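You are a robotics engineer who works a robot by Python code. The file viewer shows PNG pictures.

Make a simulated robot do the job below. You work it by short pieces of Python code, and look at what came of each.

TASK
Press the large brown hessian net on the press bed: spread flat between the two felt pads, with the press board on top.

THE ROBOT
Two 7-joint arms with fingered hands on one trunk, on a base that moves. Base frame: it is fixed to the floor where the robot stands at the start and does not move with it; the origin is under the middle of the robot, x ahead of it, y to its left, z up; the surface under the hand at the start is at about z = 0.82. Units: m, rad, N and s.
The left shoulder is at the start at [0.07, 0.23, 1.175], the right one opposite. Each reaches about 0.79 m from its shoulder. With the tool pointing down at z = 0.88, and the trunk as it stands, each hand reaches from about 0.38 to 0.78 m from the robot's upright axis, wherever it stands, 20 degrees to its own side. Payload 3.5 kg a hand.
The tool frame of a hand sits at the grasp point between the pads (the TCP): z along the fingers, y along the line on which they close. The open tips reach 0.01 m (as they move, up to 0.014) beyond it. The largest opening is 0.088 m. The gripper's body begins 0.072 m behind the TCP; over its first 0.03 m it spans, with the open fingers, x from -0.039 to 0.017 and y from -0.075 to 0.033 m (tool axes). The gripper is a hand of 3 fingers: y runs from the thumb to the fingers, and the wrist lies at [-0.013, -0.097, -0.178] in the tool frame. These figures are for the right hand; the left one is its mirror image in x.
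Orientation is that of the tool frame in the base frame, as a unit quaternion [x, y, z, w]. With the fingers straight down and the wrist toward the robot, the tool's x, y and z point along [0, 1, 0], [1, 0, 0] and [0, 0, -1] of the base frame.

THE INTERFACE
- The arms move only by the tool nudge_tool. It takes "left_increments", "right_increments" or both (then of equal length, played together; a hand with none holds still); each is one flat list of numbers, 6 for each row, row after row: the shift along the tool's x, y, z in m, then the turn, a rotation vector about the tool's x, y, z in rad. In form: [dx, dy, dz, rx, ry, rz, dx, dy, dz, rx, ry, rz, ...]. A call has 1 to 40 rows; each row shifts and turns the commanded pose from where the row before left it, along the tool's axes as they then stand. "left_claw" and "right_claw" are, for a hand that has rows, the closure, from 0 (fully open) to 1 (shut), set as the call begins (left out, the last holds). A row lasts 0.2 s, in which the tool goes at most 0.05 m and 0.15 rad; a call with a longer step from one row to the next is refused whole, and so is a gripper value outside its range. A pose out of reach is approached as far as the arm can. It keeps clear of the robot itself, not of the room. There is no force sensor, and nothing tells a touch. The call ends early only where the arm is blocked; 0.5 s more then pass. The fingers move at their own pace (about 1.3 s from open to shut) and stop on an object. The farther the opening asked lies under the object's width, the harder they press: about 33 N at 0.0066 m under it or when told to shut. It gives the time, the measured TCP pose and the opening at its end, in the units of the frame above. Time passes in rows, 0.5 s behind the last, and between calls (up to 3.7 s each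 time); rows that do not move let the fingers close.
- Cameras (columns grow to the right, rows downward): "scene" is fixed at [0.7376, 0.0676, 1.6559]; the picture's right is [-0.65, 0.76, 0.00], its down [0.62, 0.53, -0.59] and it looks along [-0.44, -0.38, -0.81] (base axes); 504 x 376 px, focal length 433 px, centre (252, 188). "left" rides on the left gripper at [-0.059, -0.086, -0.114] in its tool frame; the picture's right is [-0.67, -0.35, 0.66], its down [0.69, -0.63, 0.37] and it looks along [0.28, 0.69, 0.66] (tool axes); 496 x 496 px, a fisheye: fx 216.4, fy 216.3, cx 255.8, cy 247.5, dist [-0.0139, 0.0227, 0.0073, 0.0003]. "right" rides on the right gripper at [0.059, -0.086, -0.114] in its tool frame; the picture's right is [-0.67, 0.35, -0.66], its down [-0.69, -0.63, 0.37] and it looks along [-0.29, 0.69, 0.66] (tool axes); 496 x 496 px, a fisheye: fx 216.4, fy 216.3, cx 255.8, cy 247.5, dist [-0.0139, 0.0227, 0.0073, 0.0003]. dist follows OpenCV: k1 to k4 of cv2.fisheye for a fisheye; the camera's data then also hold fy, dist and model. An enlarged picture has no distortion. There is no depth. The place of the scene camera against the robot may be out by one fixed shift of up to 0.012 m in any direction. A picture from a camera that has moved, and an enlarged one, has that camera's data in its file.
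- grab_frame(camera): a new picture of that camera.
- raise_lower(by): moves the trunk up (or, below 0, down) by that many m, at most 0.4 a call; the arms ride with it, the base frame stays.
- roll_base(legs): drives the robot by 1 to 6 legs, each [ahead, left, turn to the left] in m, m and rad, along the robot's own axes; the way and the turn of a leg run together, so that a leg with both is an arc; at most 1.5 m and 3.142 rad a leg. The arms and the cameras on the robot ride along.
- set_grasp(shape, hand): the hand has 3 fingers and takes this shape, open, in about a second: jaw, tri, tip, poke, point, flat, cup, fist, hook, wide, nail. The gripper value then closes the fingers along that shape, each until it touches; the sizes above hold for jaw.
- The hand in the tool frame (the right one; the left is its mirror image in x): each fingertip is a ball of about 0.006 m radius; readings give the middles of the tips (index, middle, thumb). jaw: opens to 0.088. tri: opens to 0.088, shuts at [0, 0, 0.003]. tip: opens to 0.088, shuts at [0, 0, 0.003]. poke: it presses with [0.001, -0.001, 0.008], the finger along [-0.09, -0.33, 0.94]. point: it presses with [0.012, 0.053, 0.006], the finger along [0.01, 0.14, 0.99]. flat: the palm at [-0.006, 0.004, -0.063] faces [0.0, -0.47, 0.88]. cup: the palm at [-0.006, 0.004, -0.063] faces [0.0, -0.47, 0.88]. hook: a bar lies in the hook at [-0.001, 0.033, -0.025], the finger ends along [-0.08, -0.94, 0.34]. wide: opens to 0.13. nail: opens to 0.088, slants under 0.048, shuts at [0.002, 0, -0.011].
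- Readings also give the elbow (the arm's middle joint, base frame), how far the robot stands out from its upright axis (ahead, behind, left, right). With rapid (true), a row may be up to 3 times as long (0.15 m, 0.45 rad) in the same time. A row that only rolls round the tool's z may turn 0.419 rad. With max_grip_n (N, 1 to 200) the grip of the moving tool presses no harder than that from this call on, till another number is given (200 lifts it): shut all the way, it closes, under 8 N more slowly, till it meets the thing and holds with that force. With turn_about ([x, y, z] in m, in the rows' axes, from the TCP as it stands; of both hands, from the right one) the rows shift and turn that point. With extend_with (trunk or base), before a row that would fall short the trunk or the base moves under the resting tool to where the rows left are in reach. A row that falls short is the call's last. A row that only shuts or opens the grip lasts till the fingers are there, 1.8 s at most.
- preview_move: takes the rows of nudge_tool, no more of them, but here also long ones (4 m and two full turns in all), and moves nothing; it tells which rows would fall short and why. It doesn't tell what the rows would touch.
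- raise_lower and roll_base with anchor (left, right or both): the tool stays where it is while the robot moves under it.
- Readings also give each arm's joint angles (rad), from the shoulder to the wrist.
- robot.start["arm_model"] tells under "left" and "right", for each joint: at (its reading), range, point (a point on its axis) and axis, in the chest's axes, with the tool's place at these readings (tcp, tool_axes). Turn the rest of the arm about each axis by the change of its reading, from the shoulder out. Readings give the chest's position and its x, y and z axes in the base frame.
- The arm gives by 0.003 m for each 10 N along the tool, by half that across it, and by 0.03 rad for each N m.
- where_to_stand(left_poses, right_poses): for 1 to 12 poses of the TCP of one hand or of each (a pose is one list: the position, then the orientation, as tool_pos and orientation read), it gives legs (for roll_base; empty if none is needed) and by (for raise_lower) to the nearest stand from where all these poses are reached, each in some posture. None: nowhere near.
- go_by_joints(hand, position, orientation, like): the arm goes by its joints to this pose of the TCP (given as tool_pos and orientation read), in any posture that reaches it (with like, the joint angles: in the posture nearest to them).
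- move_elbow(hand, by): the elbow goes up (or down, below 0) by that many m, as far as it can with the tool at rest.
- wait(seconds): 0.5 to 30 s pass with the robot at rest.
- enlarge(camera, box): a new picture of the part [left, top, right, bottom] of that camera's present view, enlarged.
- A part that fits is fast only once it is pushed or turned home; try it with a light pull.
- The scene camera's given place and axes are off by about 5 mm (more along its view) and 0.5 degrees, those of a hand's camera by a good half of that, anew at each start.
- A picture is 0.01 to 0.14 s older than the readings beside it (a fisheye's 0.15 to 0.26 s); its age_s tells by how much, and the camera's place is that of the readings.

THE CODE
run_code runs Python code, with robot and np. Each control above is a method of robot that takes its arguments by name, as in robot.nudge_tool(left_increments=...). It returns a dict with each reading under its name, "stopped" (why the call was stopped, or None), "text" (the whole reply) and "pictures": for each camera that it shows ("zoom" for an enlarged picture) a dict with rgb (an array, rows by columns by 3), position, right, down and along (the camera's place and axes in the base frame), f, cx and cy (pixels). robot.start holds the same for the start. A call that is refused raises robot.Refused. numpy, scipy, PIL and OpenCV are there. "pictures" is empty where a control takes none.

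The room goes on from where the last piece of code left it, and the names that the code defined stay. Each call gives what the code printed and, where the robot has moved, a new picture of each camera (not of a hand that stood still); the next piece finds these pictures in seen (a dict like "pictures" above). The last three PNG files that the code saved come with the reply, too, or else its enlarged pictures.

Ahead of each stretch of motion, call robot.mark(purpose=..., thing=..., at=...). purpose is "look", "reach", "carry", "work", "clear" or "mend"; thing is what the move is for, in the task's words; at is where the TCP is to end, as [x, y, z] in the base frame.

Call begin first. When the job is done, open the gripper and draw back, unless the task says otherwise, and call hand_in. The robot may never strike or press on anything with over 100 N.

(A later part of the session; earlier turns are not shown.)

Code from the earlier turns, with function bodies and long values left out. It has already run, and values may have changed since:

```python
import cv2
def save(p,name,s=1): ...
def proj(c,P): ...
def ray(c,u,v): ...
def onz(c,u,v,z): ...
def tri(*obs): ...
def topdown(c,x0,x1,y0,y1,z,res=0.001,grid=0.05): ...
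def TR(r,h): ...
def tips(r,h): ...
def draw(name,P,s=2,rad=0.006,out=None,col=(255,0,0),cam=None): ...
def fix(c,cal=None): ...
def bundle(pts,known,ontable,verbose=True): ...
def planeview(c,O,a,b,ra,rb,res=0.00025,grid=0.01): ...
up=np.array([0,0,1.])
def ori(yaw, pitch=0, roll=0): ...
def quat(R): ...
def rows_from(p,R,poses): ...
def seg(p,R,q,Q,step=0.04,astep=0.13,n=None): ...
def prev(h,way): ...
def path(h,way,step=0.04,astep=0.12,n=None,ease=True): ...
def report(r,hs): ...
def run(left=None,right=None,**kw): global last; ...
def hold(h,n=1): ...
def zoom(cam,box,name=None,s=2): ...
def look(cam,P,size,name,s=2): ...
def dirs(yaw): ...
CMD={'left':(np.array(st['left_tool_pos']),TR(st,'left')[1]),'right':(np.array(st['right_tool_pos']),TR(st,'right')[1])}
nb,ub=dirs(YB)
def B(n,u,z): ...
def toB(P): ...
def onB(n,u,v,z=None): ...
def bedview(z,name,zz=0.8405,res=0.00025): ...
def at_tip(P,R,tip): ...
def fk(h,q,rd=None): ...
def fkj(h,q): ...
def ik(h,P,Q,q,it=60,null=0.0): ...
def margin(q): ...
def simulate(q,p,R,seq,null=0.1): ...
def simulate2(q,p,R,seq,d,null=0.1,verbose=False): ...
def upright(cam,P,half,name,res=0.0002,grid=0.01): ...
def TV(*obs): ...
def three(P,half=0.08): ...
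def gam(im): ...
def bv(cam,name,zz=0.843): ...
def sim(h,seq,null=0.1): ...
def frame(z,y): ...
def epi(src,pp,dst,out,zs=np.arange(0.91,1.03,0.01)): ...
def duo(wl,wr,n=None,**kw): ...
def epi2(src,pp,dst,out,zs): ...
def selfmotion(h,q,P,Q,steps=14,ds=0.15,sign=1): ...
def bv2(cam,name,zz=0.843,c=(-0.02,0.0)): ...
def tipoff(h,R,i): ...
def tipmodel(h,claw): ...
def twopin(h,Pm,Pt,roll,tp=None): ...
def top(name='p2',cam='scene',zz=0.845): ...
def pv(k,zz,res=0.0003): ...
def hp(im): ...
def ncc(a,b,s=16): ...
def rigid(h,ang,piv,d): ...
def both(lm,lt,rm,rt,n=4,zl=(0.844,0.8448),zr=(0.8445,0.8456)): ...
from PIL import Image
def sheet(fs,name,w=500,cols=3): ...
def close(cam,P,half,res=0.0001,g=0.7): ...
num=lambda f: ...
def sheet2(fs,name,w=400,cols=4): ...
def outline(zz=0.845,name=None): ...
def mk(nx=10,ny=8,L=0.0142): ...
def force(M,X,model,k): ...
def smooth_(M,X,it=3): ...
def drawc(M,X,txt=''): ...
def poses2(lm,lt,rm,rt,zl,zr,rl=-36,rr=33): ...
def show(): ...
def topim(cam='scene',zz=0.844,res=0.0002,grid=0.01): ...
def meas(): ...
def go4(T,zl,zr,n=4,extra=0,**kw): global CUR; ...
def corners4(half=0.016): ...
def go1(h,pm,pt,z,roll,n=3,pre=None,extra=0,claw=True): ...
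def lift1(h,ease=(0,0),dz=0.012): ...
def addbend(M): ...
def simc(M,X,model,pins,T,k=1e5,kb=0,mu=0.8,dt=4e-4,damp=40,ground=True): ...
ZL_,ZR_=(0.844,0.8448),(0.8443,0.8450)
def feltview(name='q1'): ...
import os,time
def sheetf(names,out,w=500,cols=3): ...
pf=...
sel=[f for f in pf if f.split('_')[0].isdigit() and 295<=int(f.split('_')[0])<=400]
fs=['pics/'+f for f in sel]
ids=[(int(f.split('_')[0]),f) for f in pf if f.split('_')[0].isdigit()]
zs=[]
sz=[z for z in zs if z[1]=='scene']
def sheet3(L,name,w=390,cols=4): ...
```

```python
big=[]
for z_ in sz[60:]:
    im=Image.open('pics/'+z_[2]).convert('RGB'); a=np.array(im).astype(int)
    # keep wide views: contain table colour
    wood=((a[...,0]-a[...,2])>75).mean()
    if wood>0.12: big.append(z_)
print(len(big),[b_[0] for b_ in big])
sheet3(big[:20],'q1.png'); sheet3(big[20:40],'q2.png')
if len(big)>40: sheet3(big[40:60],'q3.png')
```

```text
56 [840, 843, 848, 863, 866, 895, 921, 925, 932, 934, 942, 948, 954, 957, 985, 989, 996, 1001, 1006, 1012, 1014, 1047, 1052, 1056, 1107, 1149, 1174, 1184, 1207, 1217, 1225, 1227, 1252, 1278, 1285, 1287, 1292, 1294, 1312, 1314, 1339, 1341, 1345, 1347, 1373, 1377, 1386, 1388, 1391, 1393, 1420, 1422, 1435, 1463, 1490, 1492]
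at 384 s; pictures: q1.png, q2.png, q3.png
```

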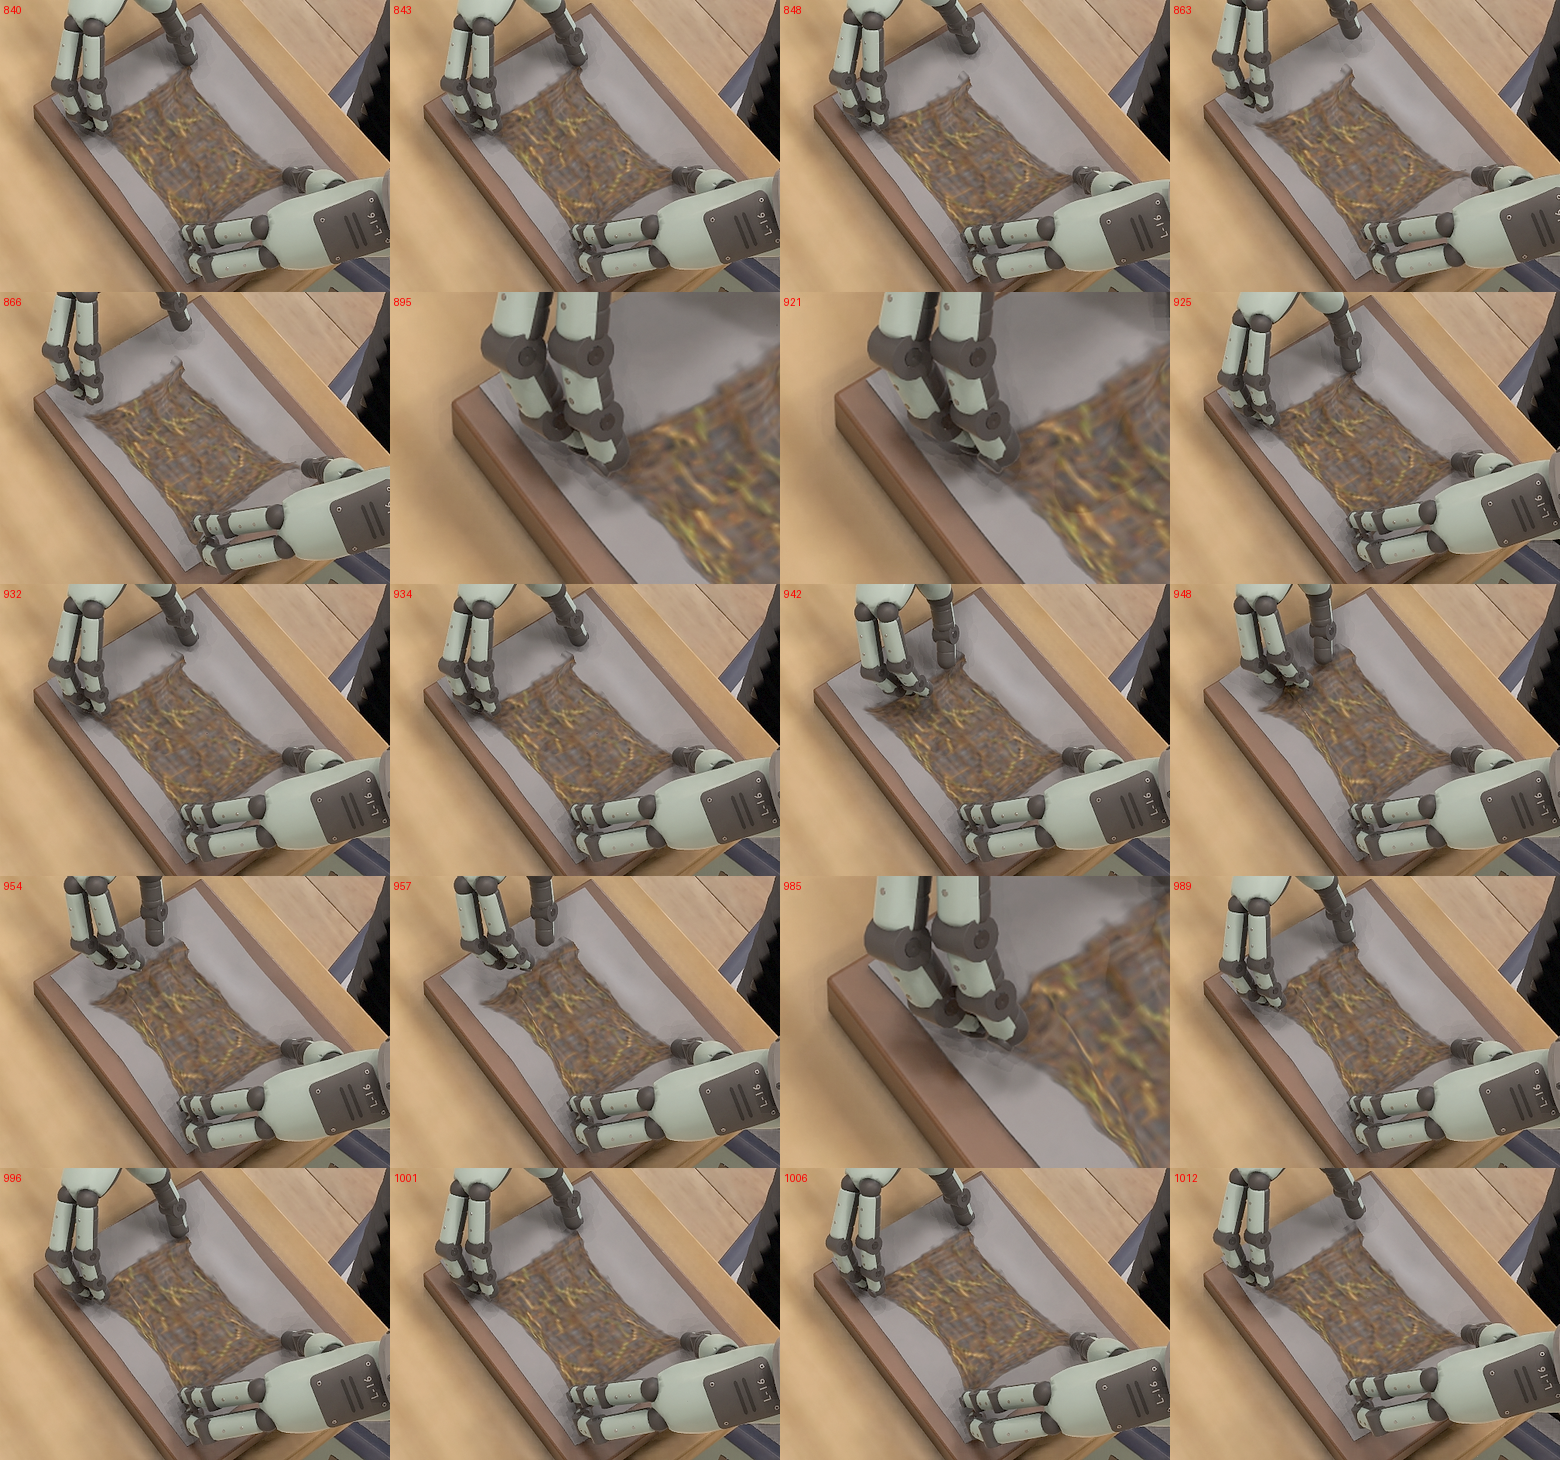

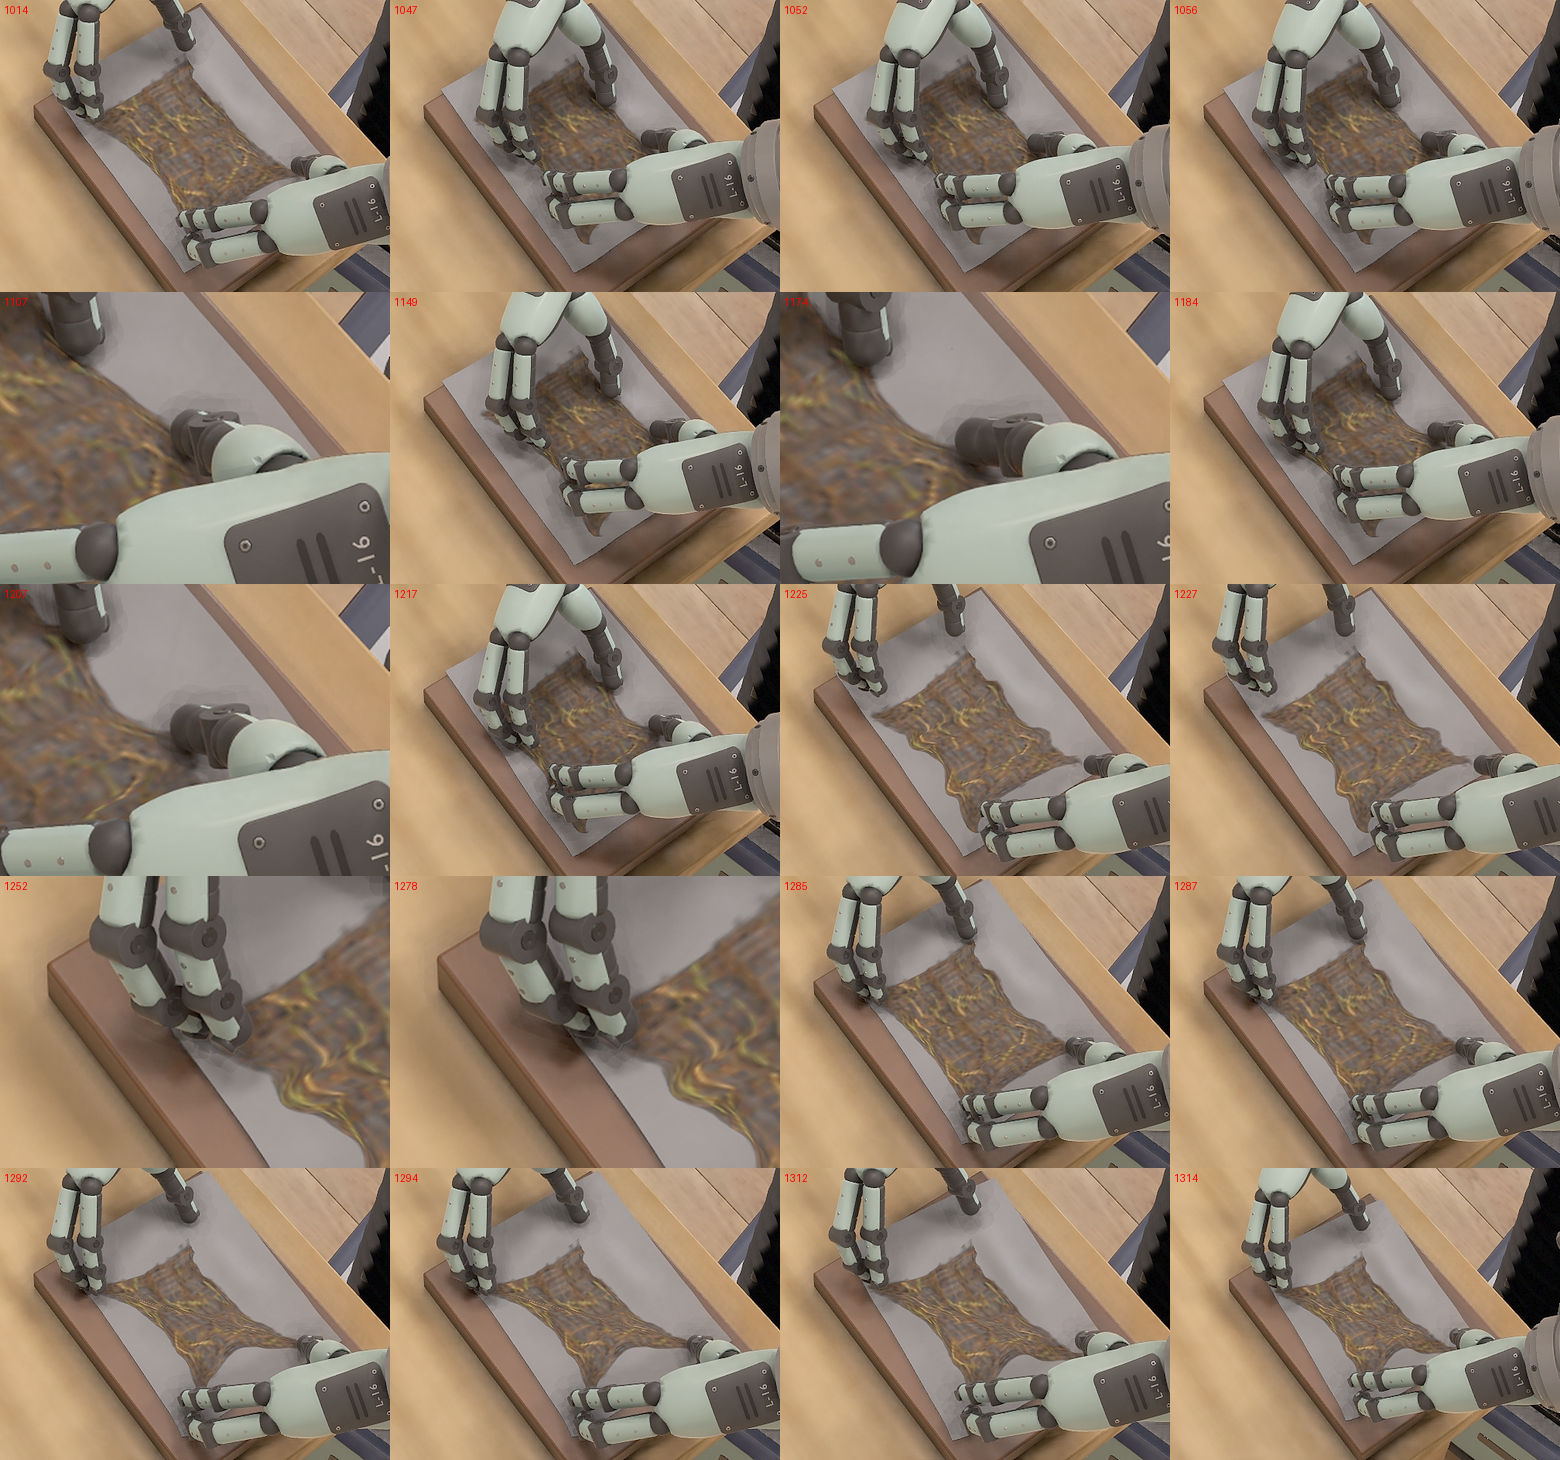

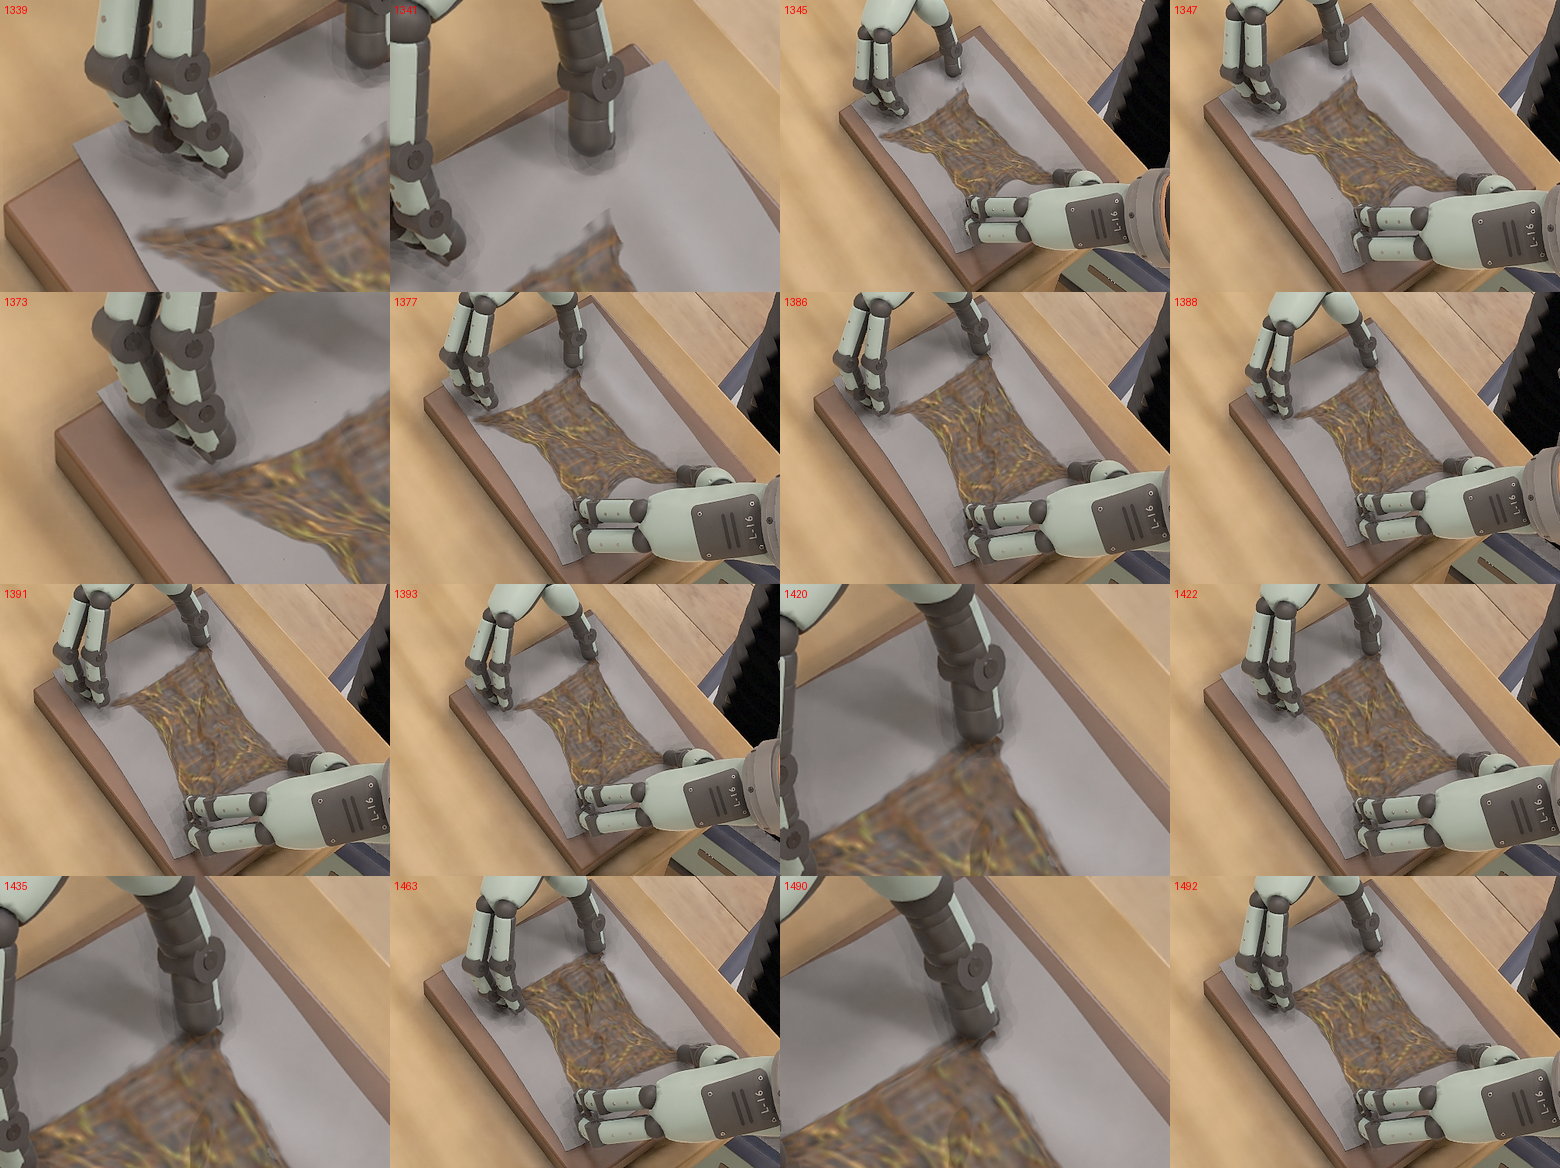

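```python
ez=[(k,'',f) for k,f in ids if f.endswith('zoom.png') and 153<=k<=246]
print([e[0] for e in ez])
def sheet4(L,name,w=390,cols=4):
    from PIL import ImageDraw
    rows=(len(L)+cols-1)//cols; S=Image.new('RGB',(w*cols,w*rows))
    for i,(k,cam,f) in enumerate(L):
        im=Image.fromarray(gam(np.array(Image.open('pics/'+f).convert('RGB')))); im.thumbnail((w,w)); S.paste(im,((i%cols)*w,(i//cols)*w)); ImageDraw.Draw(S).text(((i%cols)*w+4,(i//cols)*w+4),str(k),fill=(255,0,0))
    S.save(name)
sheet4(ez[:12],'q1.png'); sheet4(ez[12:24],'q2.png'); sheet4(ez[24:36],'q3.png')
```

```text
[153, 155, 157, 159, 161, 165, 167, 169, 173, 175, 177, 180, 182, 186, 188, 190, 193, 195, 197, 200, 202, 204, 207, 210, 212, 214, 217, 219, 221, 224, 226, 228, 235, 237, 239, 242, 244, 246]
at 384 s; pictures: q1.png, q2.png, q3.png
```

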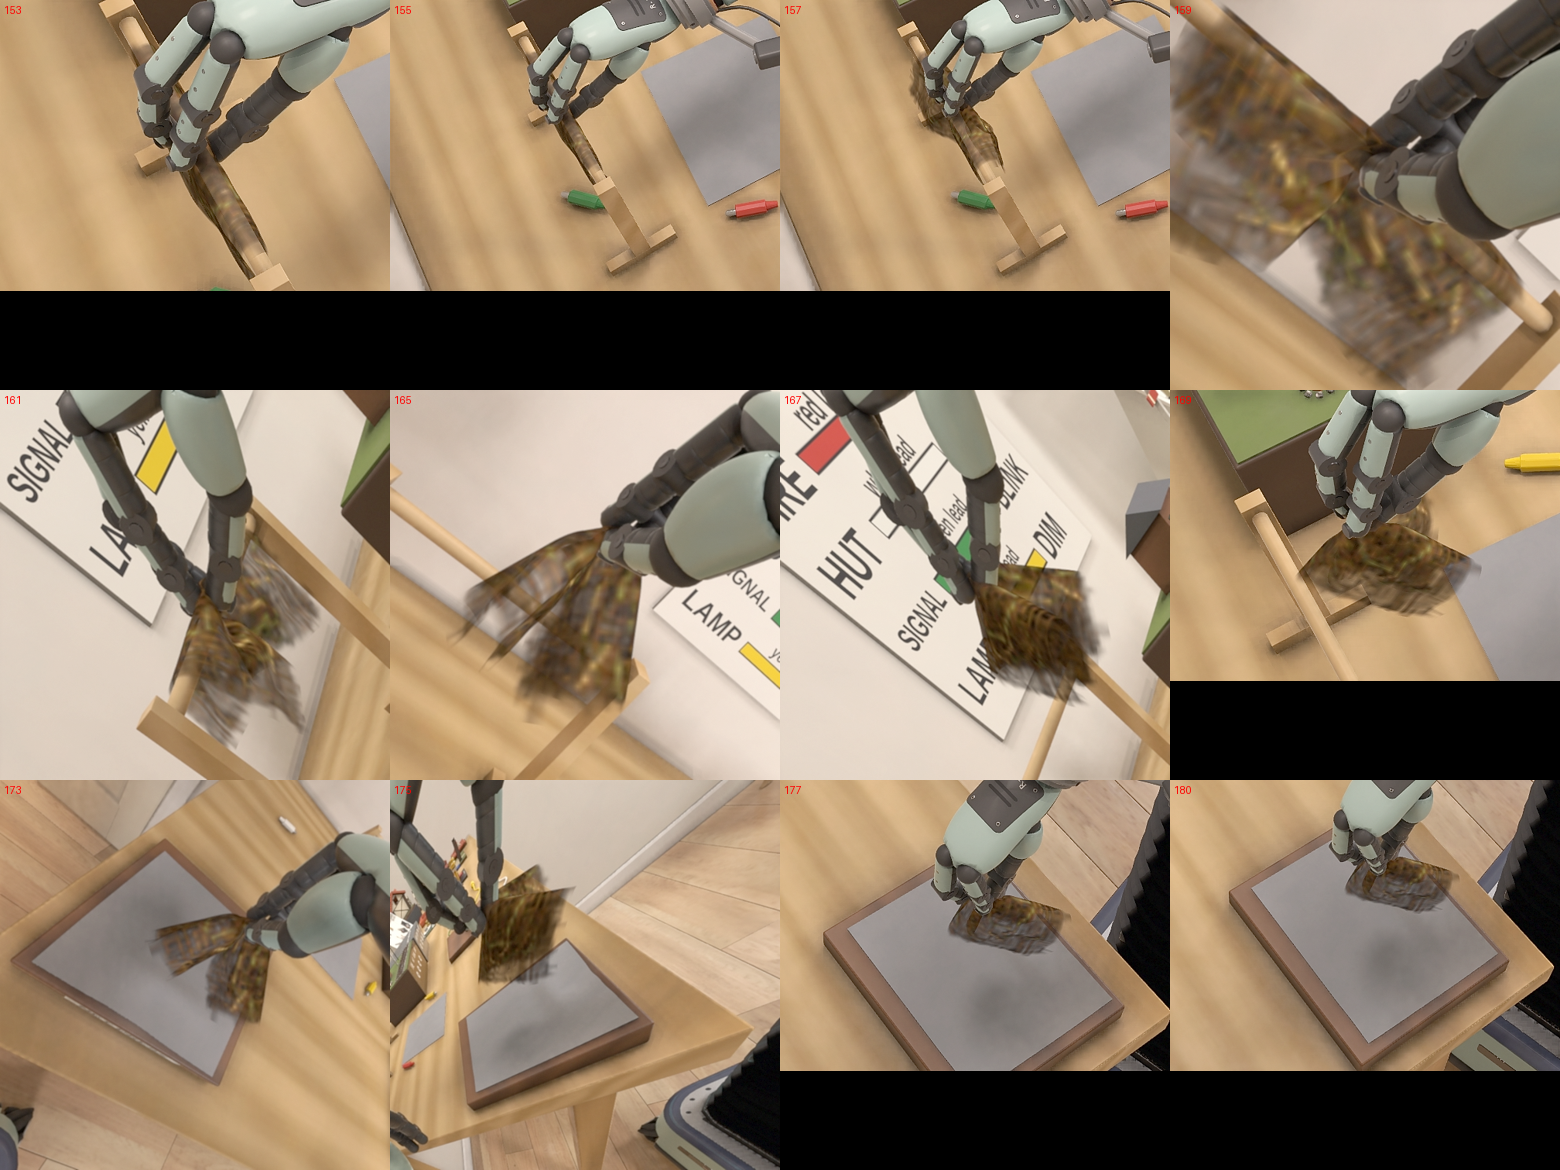

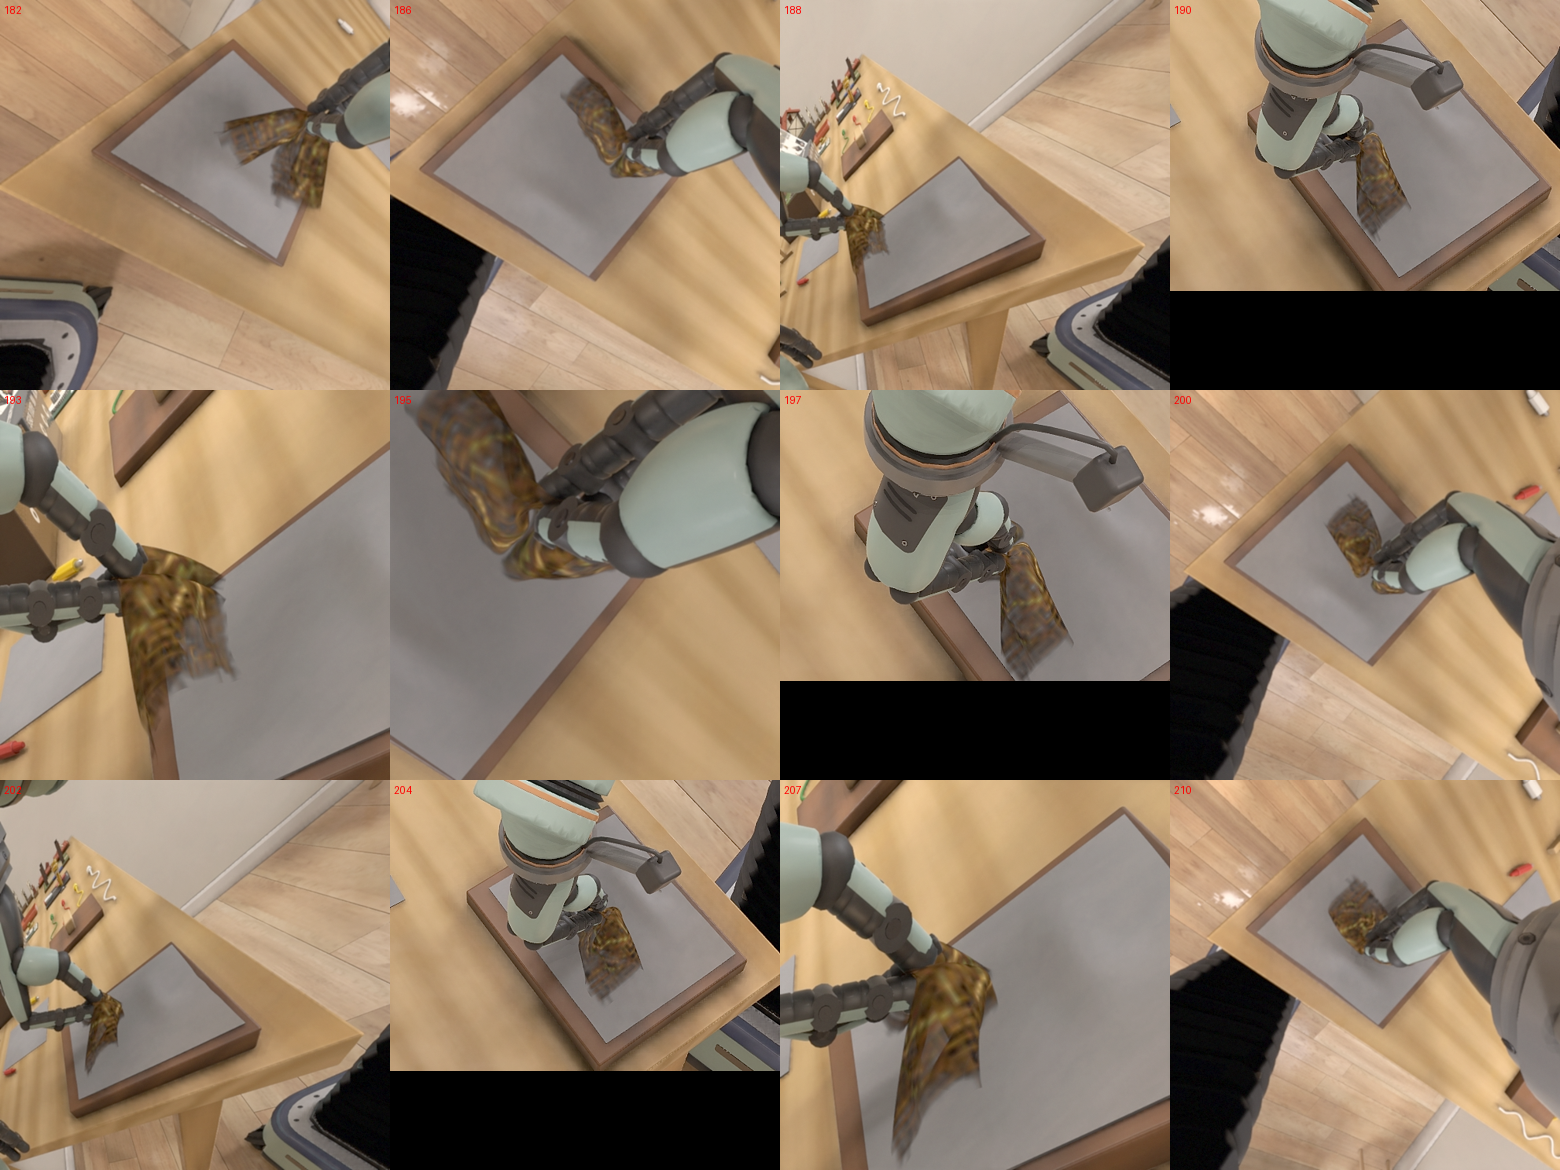

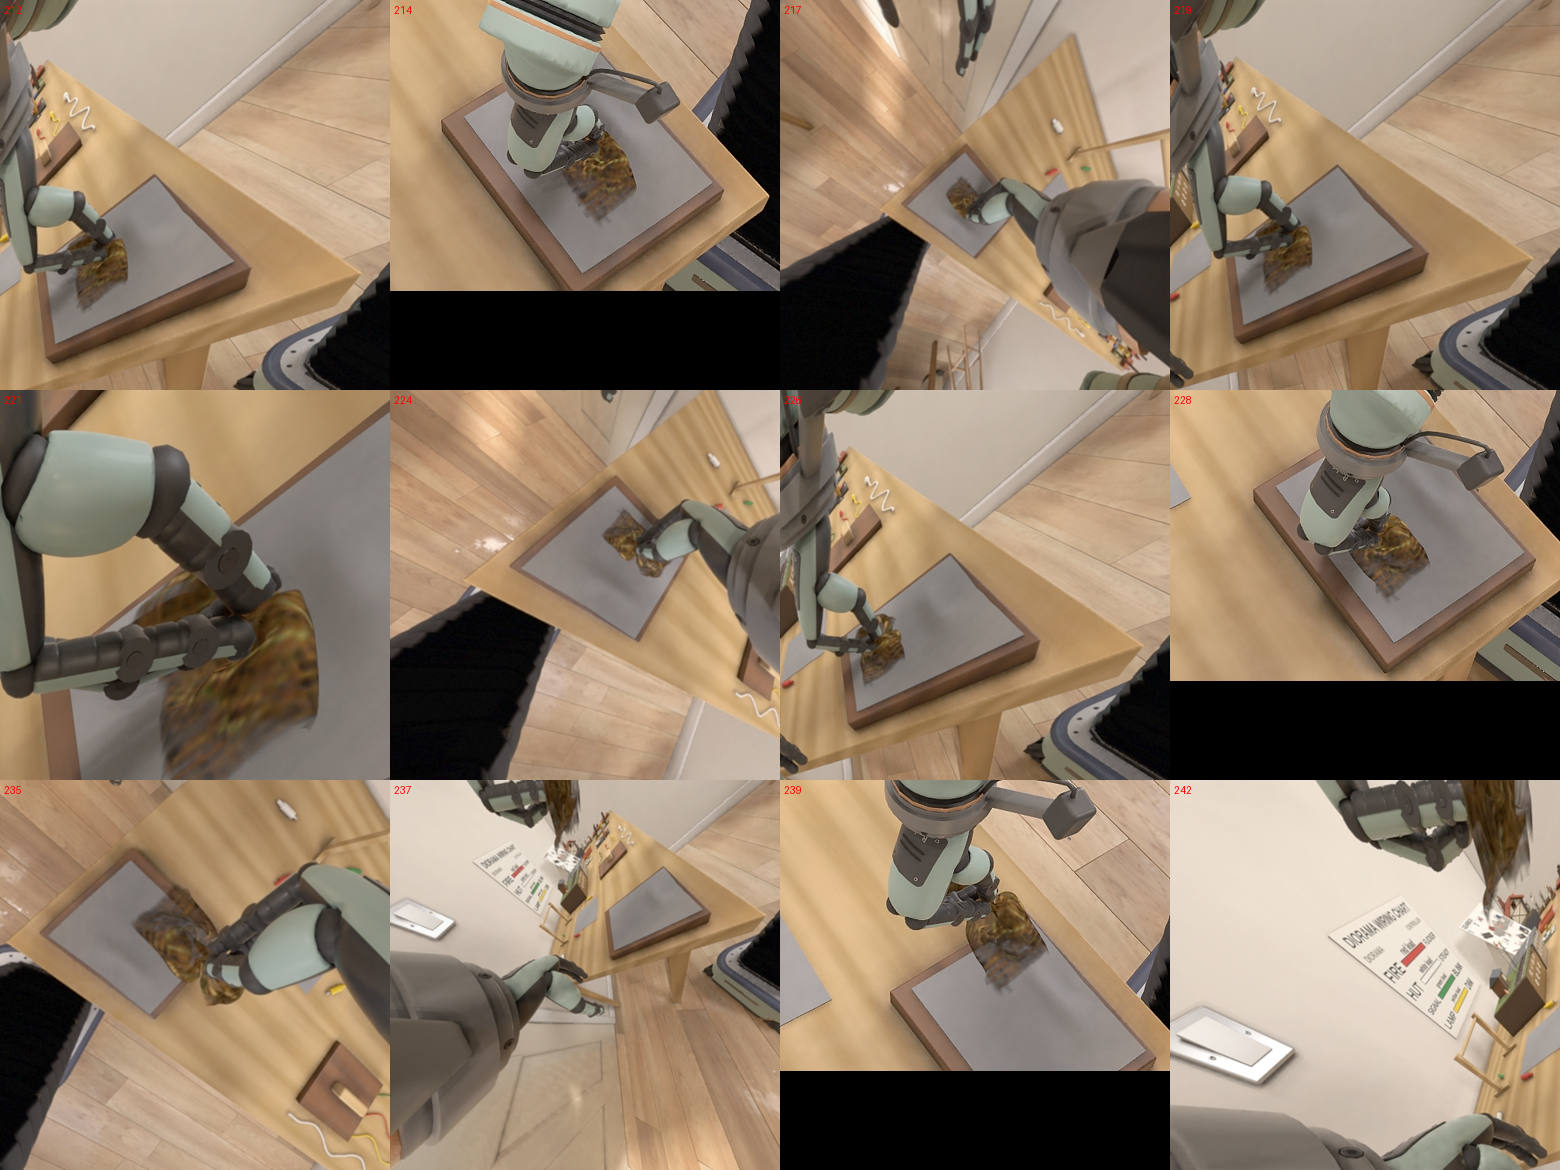

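```python
pm,pt=(0.021,0.021),(-0.016,0.023)
p,R_=CMD['right']
P1,R1,c1,y1=twopin('right',(*pm,0.856),(*pt,0.856),33); P2,R2,c2,_=twopin('right',(*pm,ZR_[0]),(*pt,ZR_[1]),33)
e=0.005*ub
way=[(p+e+0.003*up,R_),(p+e+0.012*up,R_),(P1+0.003*up,R1),(P2+0.006*up,R2),(P2,R2)]
ps=path('right',way,n=8)
print(c1,y1,robot.preview_move(right_increments=rows_from(*CMD['right'],ps))['text'])
```

```text
0.7510166529394867 (np.float64(8.980727776241682), np.float64(8.743630405661401)) every row is in reach
right fingertips at the last pose, as now bent (base frame): [[0.421, -0.109, 0.853], [0.42, -0.119, 0.847], [0.343, -0.102, 0.842]]
at 384 s; pictures: scene
```

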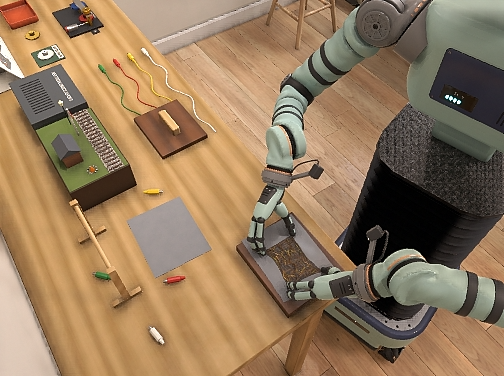

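```python
ref0=topim('scene',res=0.00016)
robot.mark(purpose='mend',thing='large brown hessian net',at=[float(v) for v in P2])
run(right=[(p+0.6*e+0.002*up,R_),(p+e+0.005*up,R_),(p+e+0.012*up,R_)])
go1('right',pm,pt,ZR_,33,n=9,pre=[(P1+0.004*up,R1),(P2+0.007*up,R2)],extra=1)
print(meas())
save(topim('scene',res=0.00016),'q2.png'); save(topim('right',res=0.00016),'q3.png')
```

```text
t 384.7 stopped None chest [-0.0964, -0.0003, 1.1479]
right pos [ 0.3642 -0.1761  0.8608] err [ 0.0034  0.0021 -0.0003] rot err [ 0.0035  0.0018 -0.0007] w 0.0704
  tips tool [[0.0048, 0.0405, 0.0043], [-0.0088, 0.0382, 0.0027], [0.0003, -0.0402, 0.0027]] 
  tips [[0.4051, -0.1778, 0.8625], [0.4009, -0.1895, 0.8563], [0.3254, -0.1665, 0.856]] 
  q [0.229, 0.581, -0.213, 2.176, 0.862, -1.361, 1.365] elbow [0.0069, -0.3959, 0.8886]
t 386.9 stopped None chest [-0.0967, 0.0004, 1.1488]
right pos [ 0.3809 -0.1116  0.853 ] err [0.0016 0.0012 0.0032] rot err [ 0.0021 -0.0054 -0.0044] w 0.0216
  tips tool [[0.0049, 0.0168, 0.0035], [-0.0098, 0.0175, 0.0032], [0.0017, -0.0174, 0.0026]] 
  tips [[0.3981, -0.1074, 0.8551], [0.3986, -0.12, 0.8475], [0.3642, -0.107, 0.8494]] 
  q [0.323, 0.473, -0.349, 2.084, 0.723, -1.276, 1.299] elbow [0.0332, -0.359, 0.8816]
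claw 0.751 {'rm': array([0.022 , 0.022 , 0.8475]), 'rt': array([-0.0146,  0.0258,  0.8494])}
{'lm': array([0.0428, 0.0567, 0.8483]), 'lt': array([-0.0364,  0.0591,  0.8479]), 'rm': array([0.022 , 0.022 , 0.8475]), 'rt': array([-0.0146,  0.0258,  0.8494])}
at 387 s; pictures: scene, right, q2.png, q3.png
```

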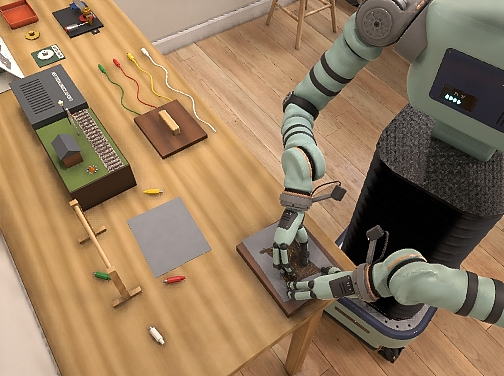

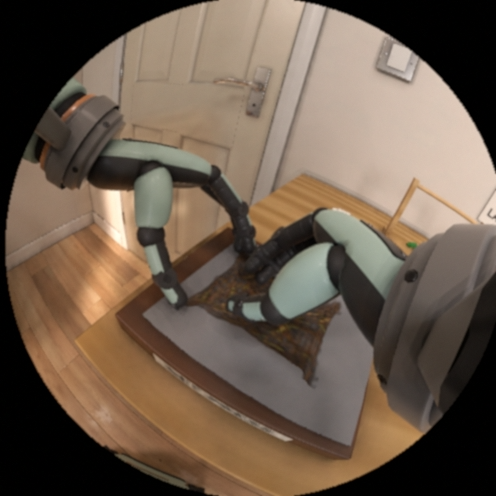

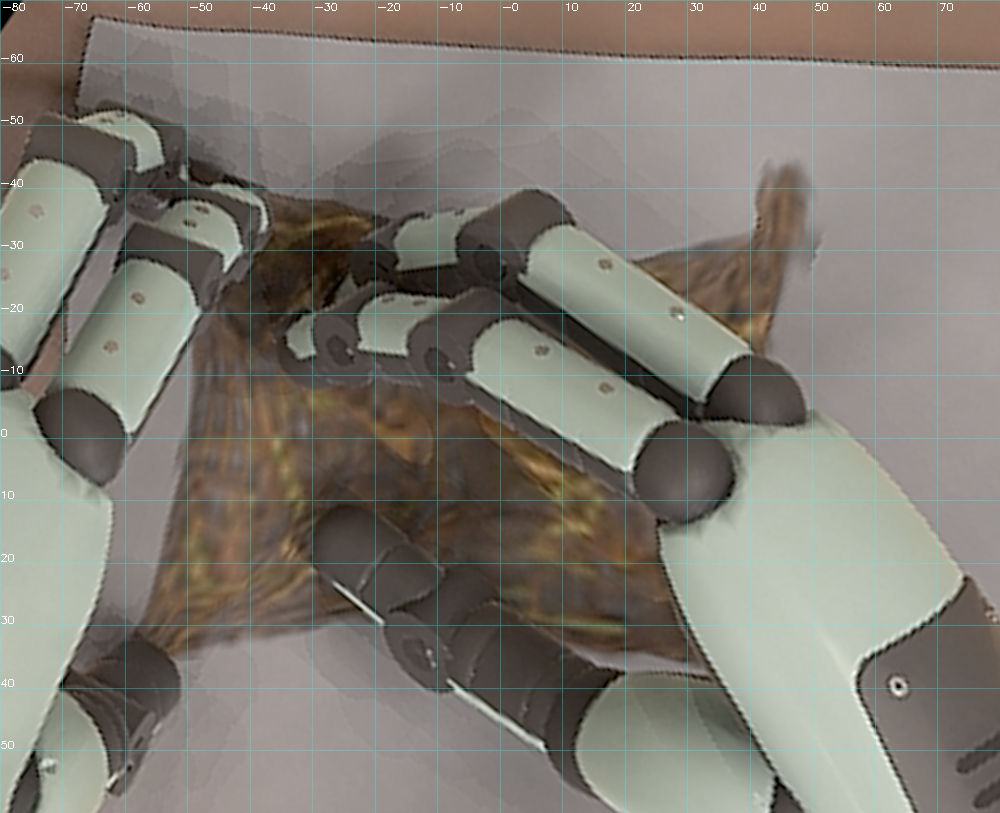

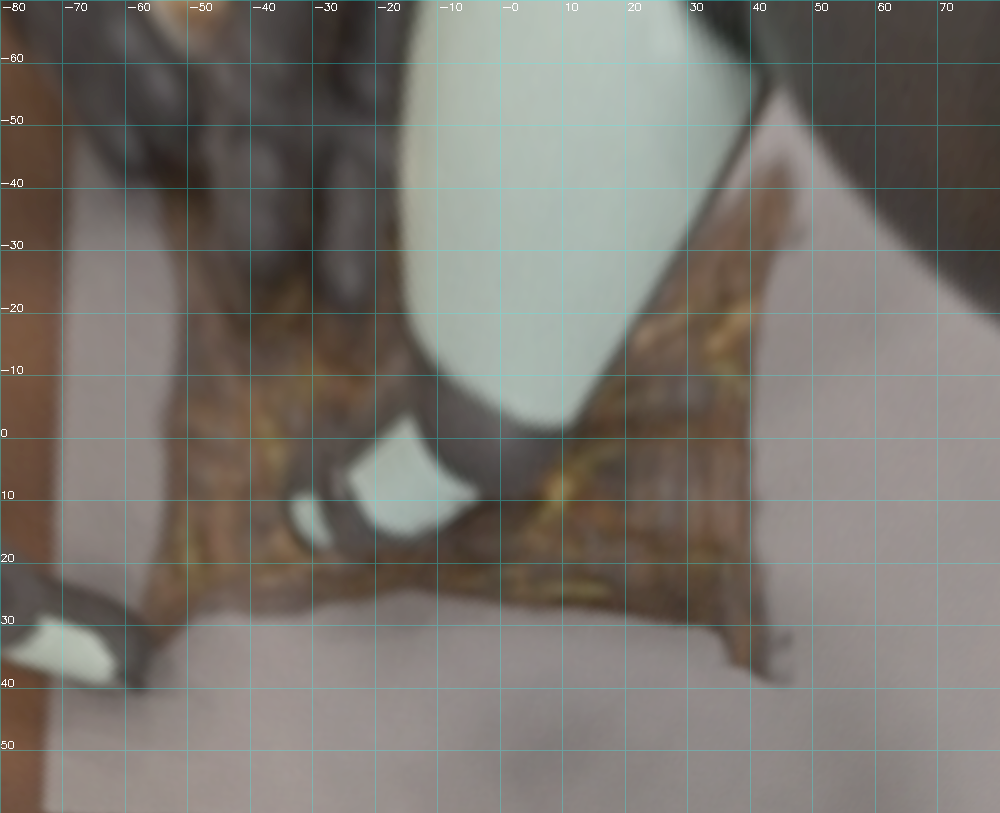

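```python
robot.mark(purpose='work',thing='large brown hessian net',at=[float(v) for v in CMD['right'][0]-0.012*ub])
p,R_=CMD['right']
run(right=[(p-0.003*k*ub,R_) for k in (1,2,3,4,4)])
print(meas())
a1=topim('scene',res=0.00016)
save(np.hstack([ref0[:,:600],a1[:,:600]]),'q2.png'); save(topim('left',res=0.00016),'q3.png')
```

```text
t 388.2 stopped None chest [-0.0963, 0.0006, 1.1471]
right pos [ 0.3774 -0.1199  0.8526] err [0.0011 0.0045 0.0028] rot err [ 0.0075 -0.0069  0.0001] w 0.0234
  tips tool [[0.0049, 0.0168, 0.0035], [-0.0085, 0.0172, 0.0032], [0.0009, -0.017, 0.002]] 
  tips [[0.3946, -0.1156, 0.8547], [0.3948, -0.127, 0.8477], [0.361, -0.1163, 0.8491]] 
  q [0.305, 0.501, -0.335, 2.094, 0.745, -1.255, 1.281] elbow [0.0297, -0.3674, 0.8833]
{'lm': array([0.0409, 0.0571, 0.8473]), 'lt': array([-0.0373,  0.059 ,  0.8485]), 'rm': array([0.0201, 0.0142, 0.8477]), 'rt': array([-0.0153,  0.0159,  0.8491])}
at 388 s; pictures: scene, right, q2.png, q3.png
```

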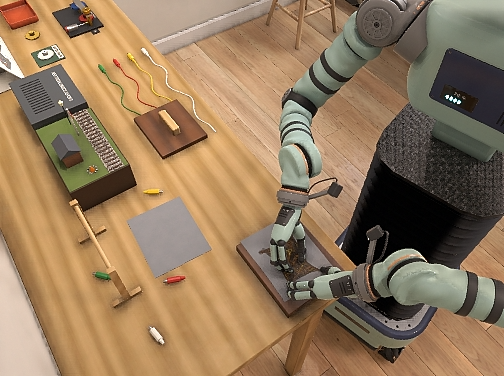

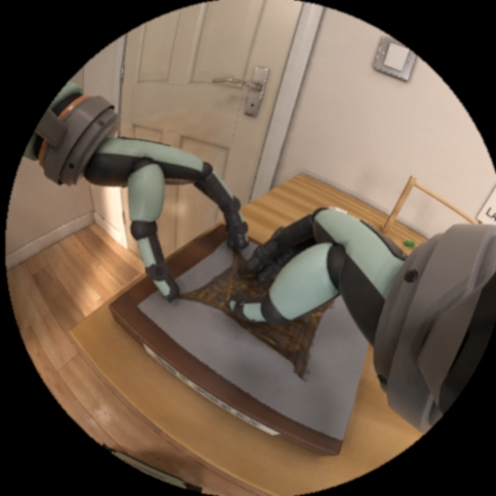

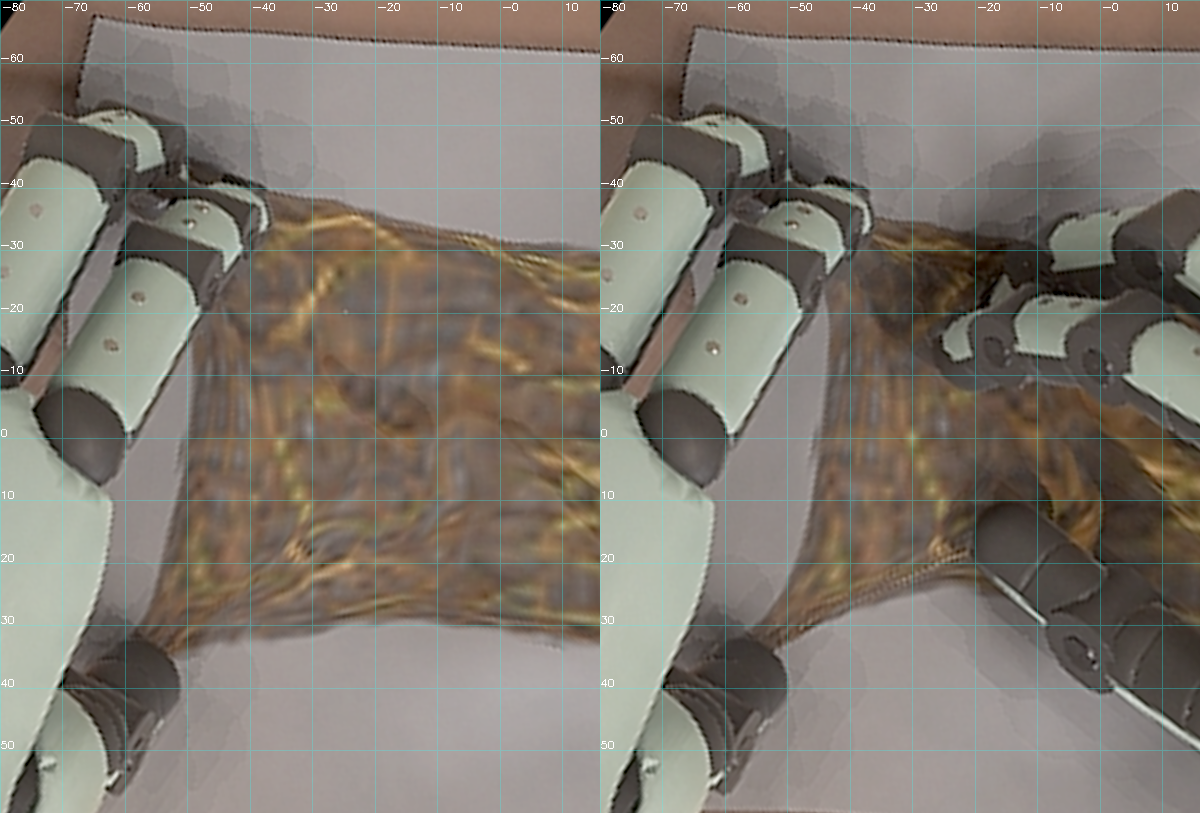

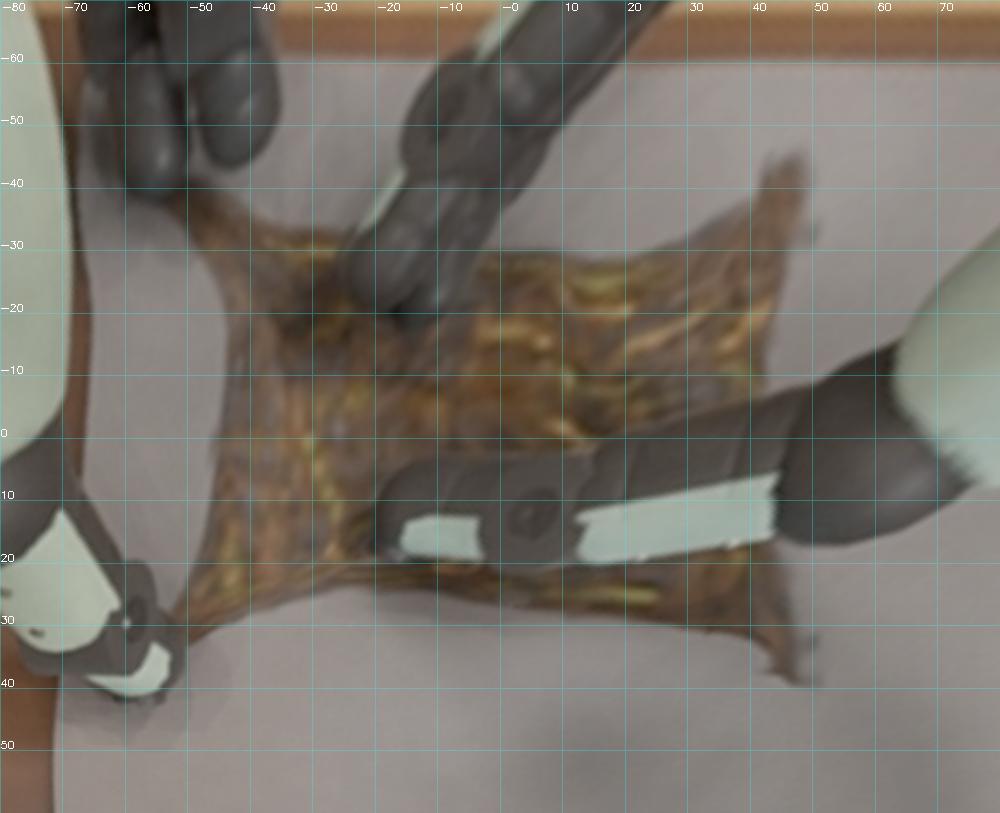

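View /workdir/runs/start0/pics/778_zoom.png

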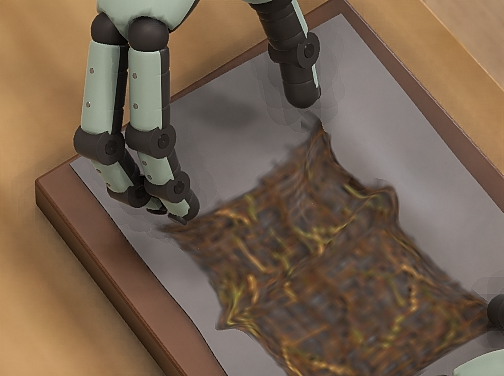

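```python
def enh(f,s=2):
    a=np.array(Image.open('pics/'+f).convert('RGB')); a=cv2.resize(a,None,fx=s,fy=s,interpolation=cv2.INTER_CUBIC).astype(float)
    a=np.clip((a-30)/(170-30),0,1)**0.8*255; return a.astype(np.uint8)
print([(z[0],z[1]) for z in zs if 760<z[0]<870 or 1215<z[0]<1282])
save(enh('778_zoom.png',2.5),'q1.png'); save(enh('863_zoom.png',2.5),'q2.png'); save(enh('1227_zoom.png',2.5),'q3.png')
```

```text
[(763, 'scene'), (766, 'scene'), (768, 'left'), (774, 'right'), (776, 'left'), (778, 'scene'), (781, 'scene'), (785, 'scene'), (787, 'left'), (789, 'right'), (793, 'scene'), (795, 'left'), (797, 'right'), (802, 'scene'), (806, 'scene'), (808, 'left'), (813, 'scene'), (815, 'left'), (817, 'right'), (820, 'scene'), (822, 'right'), (824, 'left'), (826, 'scene'), (828, 'right'), (830, 'right'), (832, 'right'), (834, 'left'), (836, 'left'), (838, 'left'), (840, 'scene'), (843, 'scene'), (848, 'scene'), (851, 'right'), (853, 'left'), (855, 'scene'), (857, 'right'), (859, 'left'), (863, 'scene'), (866, 'scene'), (868, 'right'), (1217, 'scene'), (1221, 'left'), (1223, 'right'), (1225, 'scene'), (1227, 'scene'), (1232, 'right'), (1234, 'right'), (1236, 'right'), (1238, 'right'), (1240, 'left'), (1242, 'left'), (1244, 'left'), (1246, 'left'), (1248, 'scene'), (1250, 'scene'), (1252, 'scene'), (1254, 'scene'), (1258, 'right'), (1260, 'right'), (1262, 'right'), (1264, 'right'), (1266, 'left'), (1268, 'left'), (1270, 'left'), (1272, 'left'), (1274, 'scene'), (1276, 'scene'), (1278, 'scene'), (1280, 'scene')]
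at 388 s; pictures: q1.png, q2.png, q3.png
```

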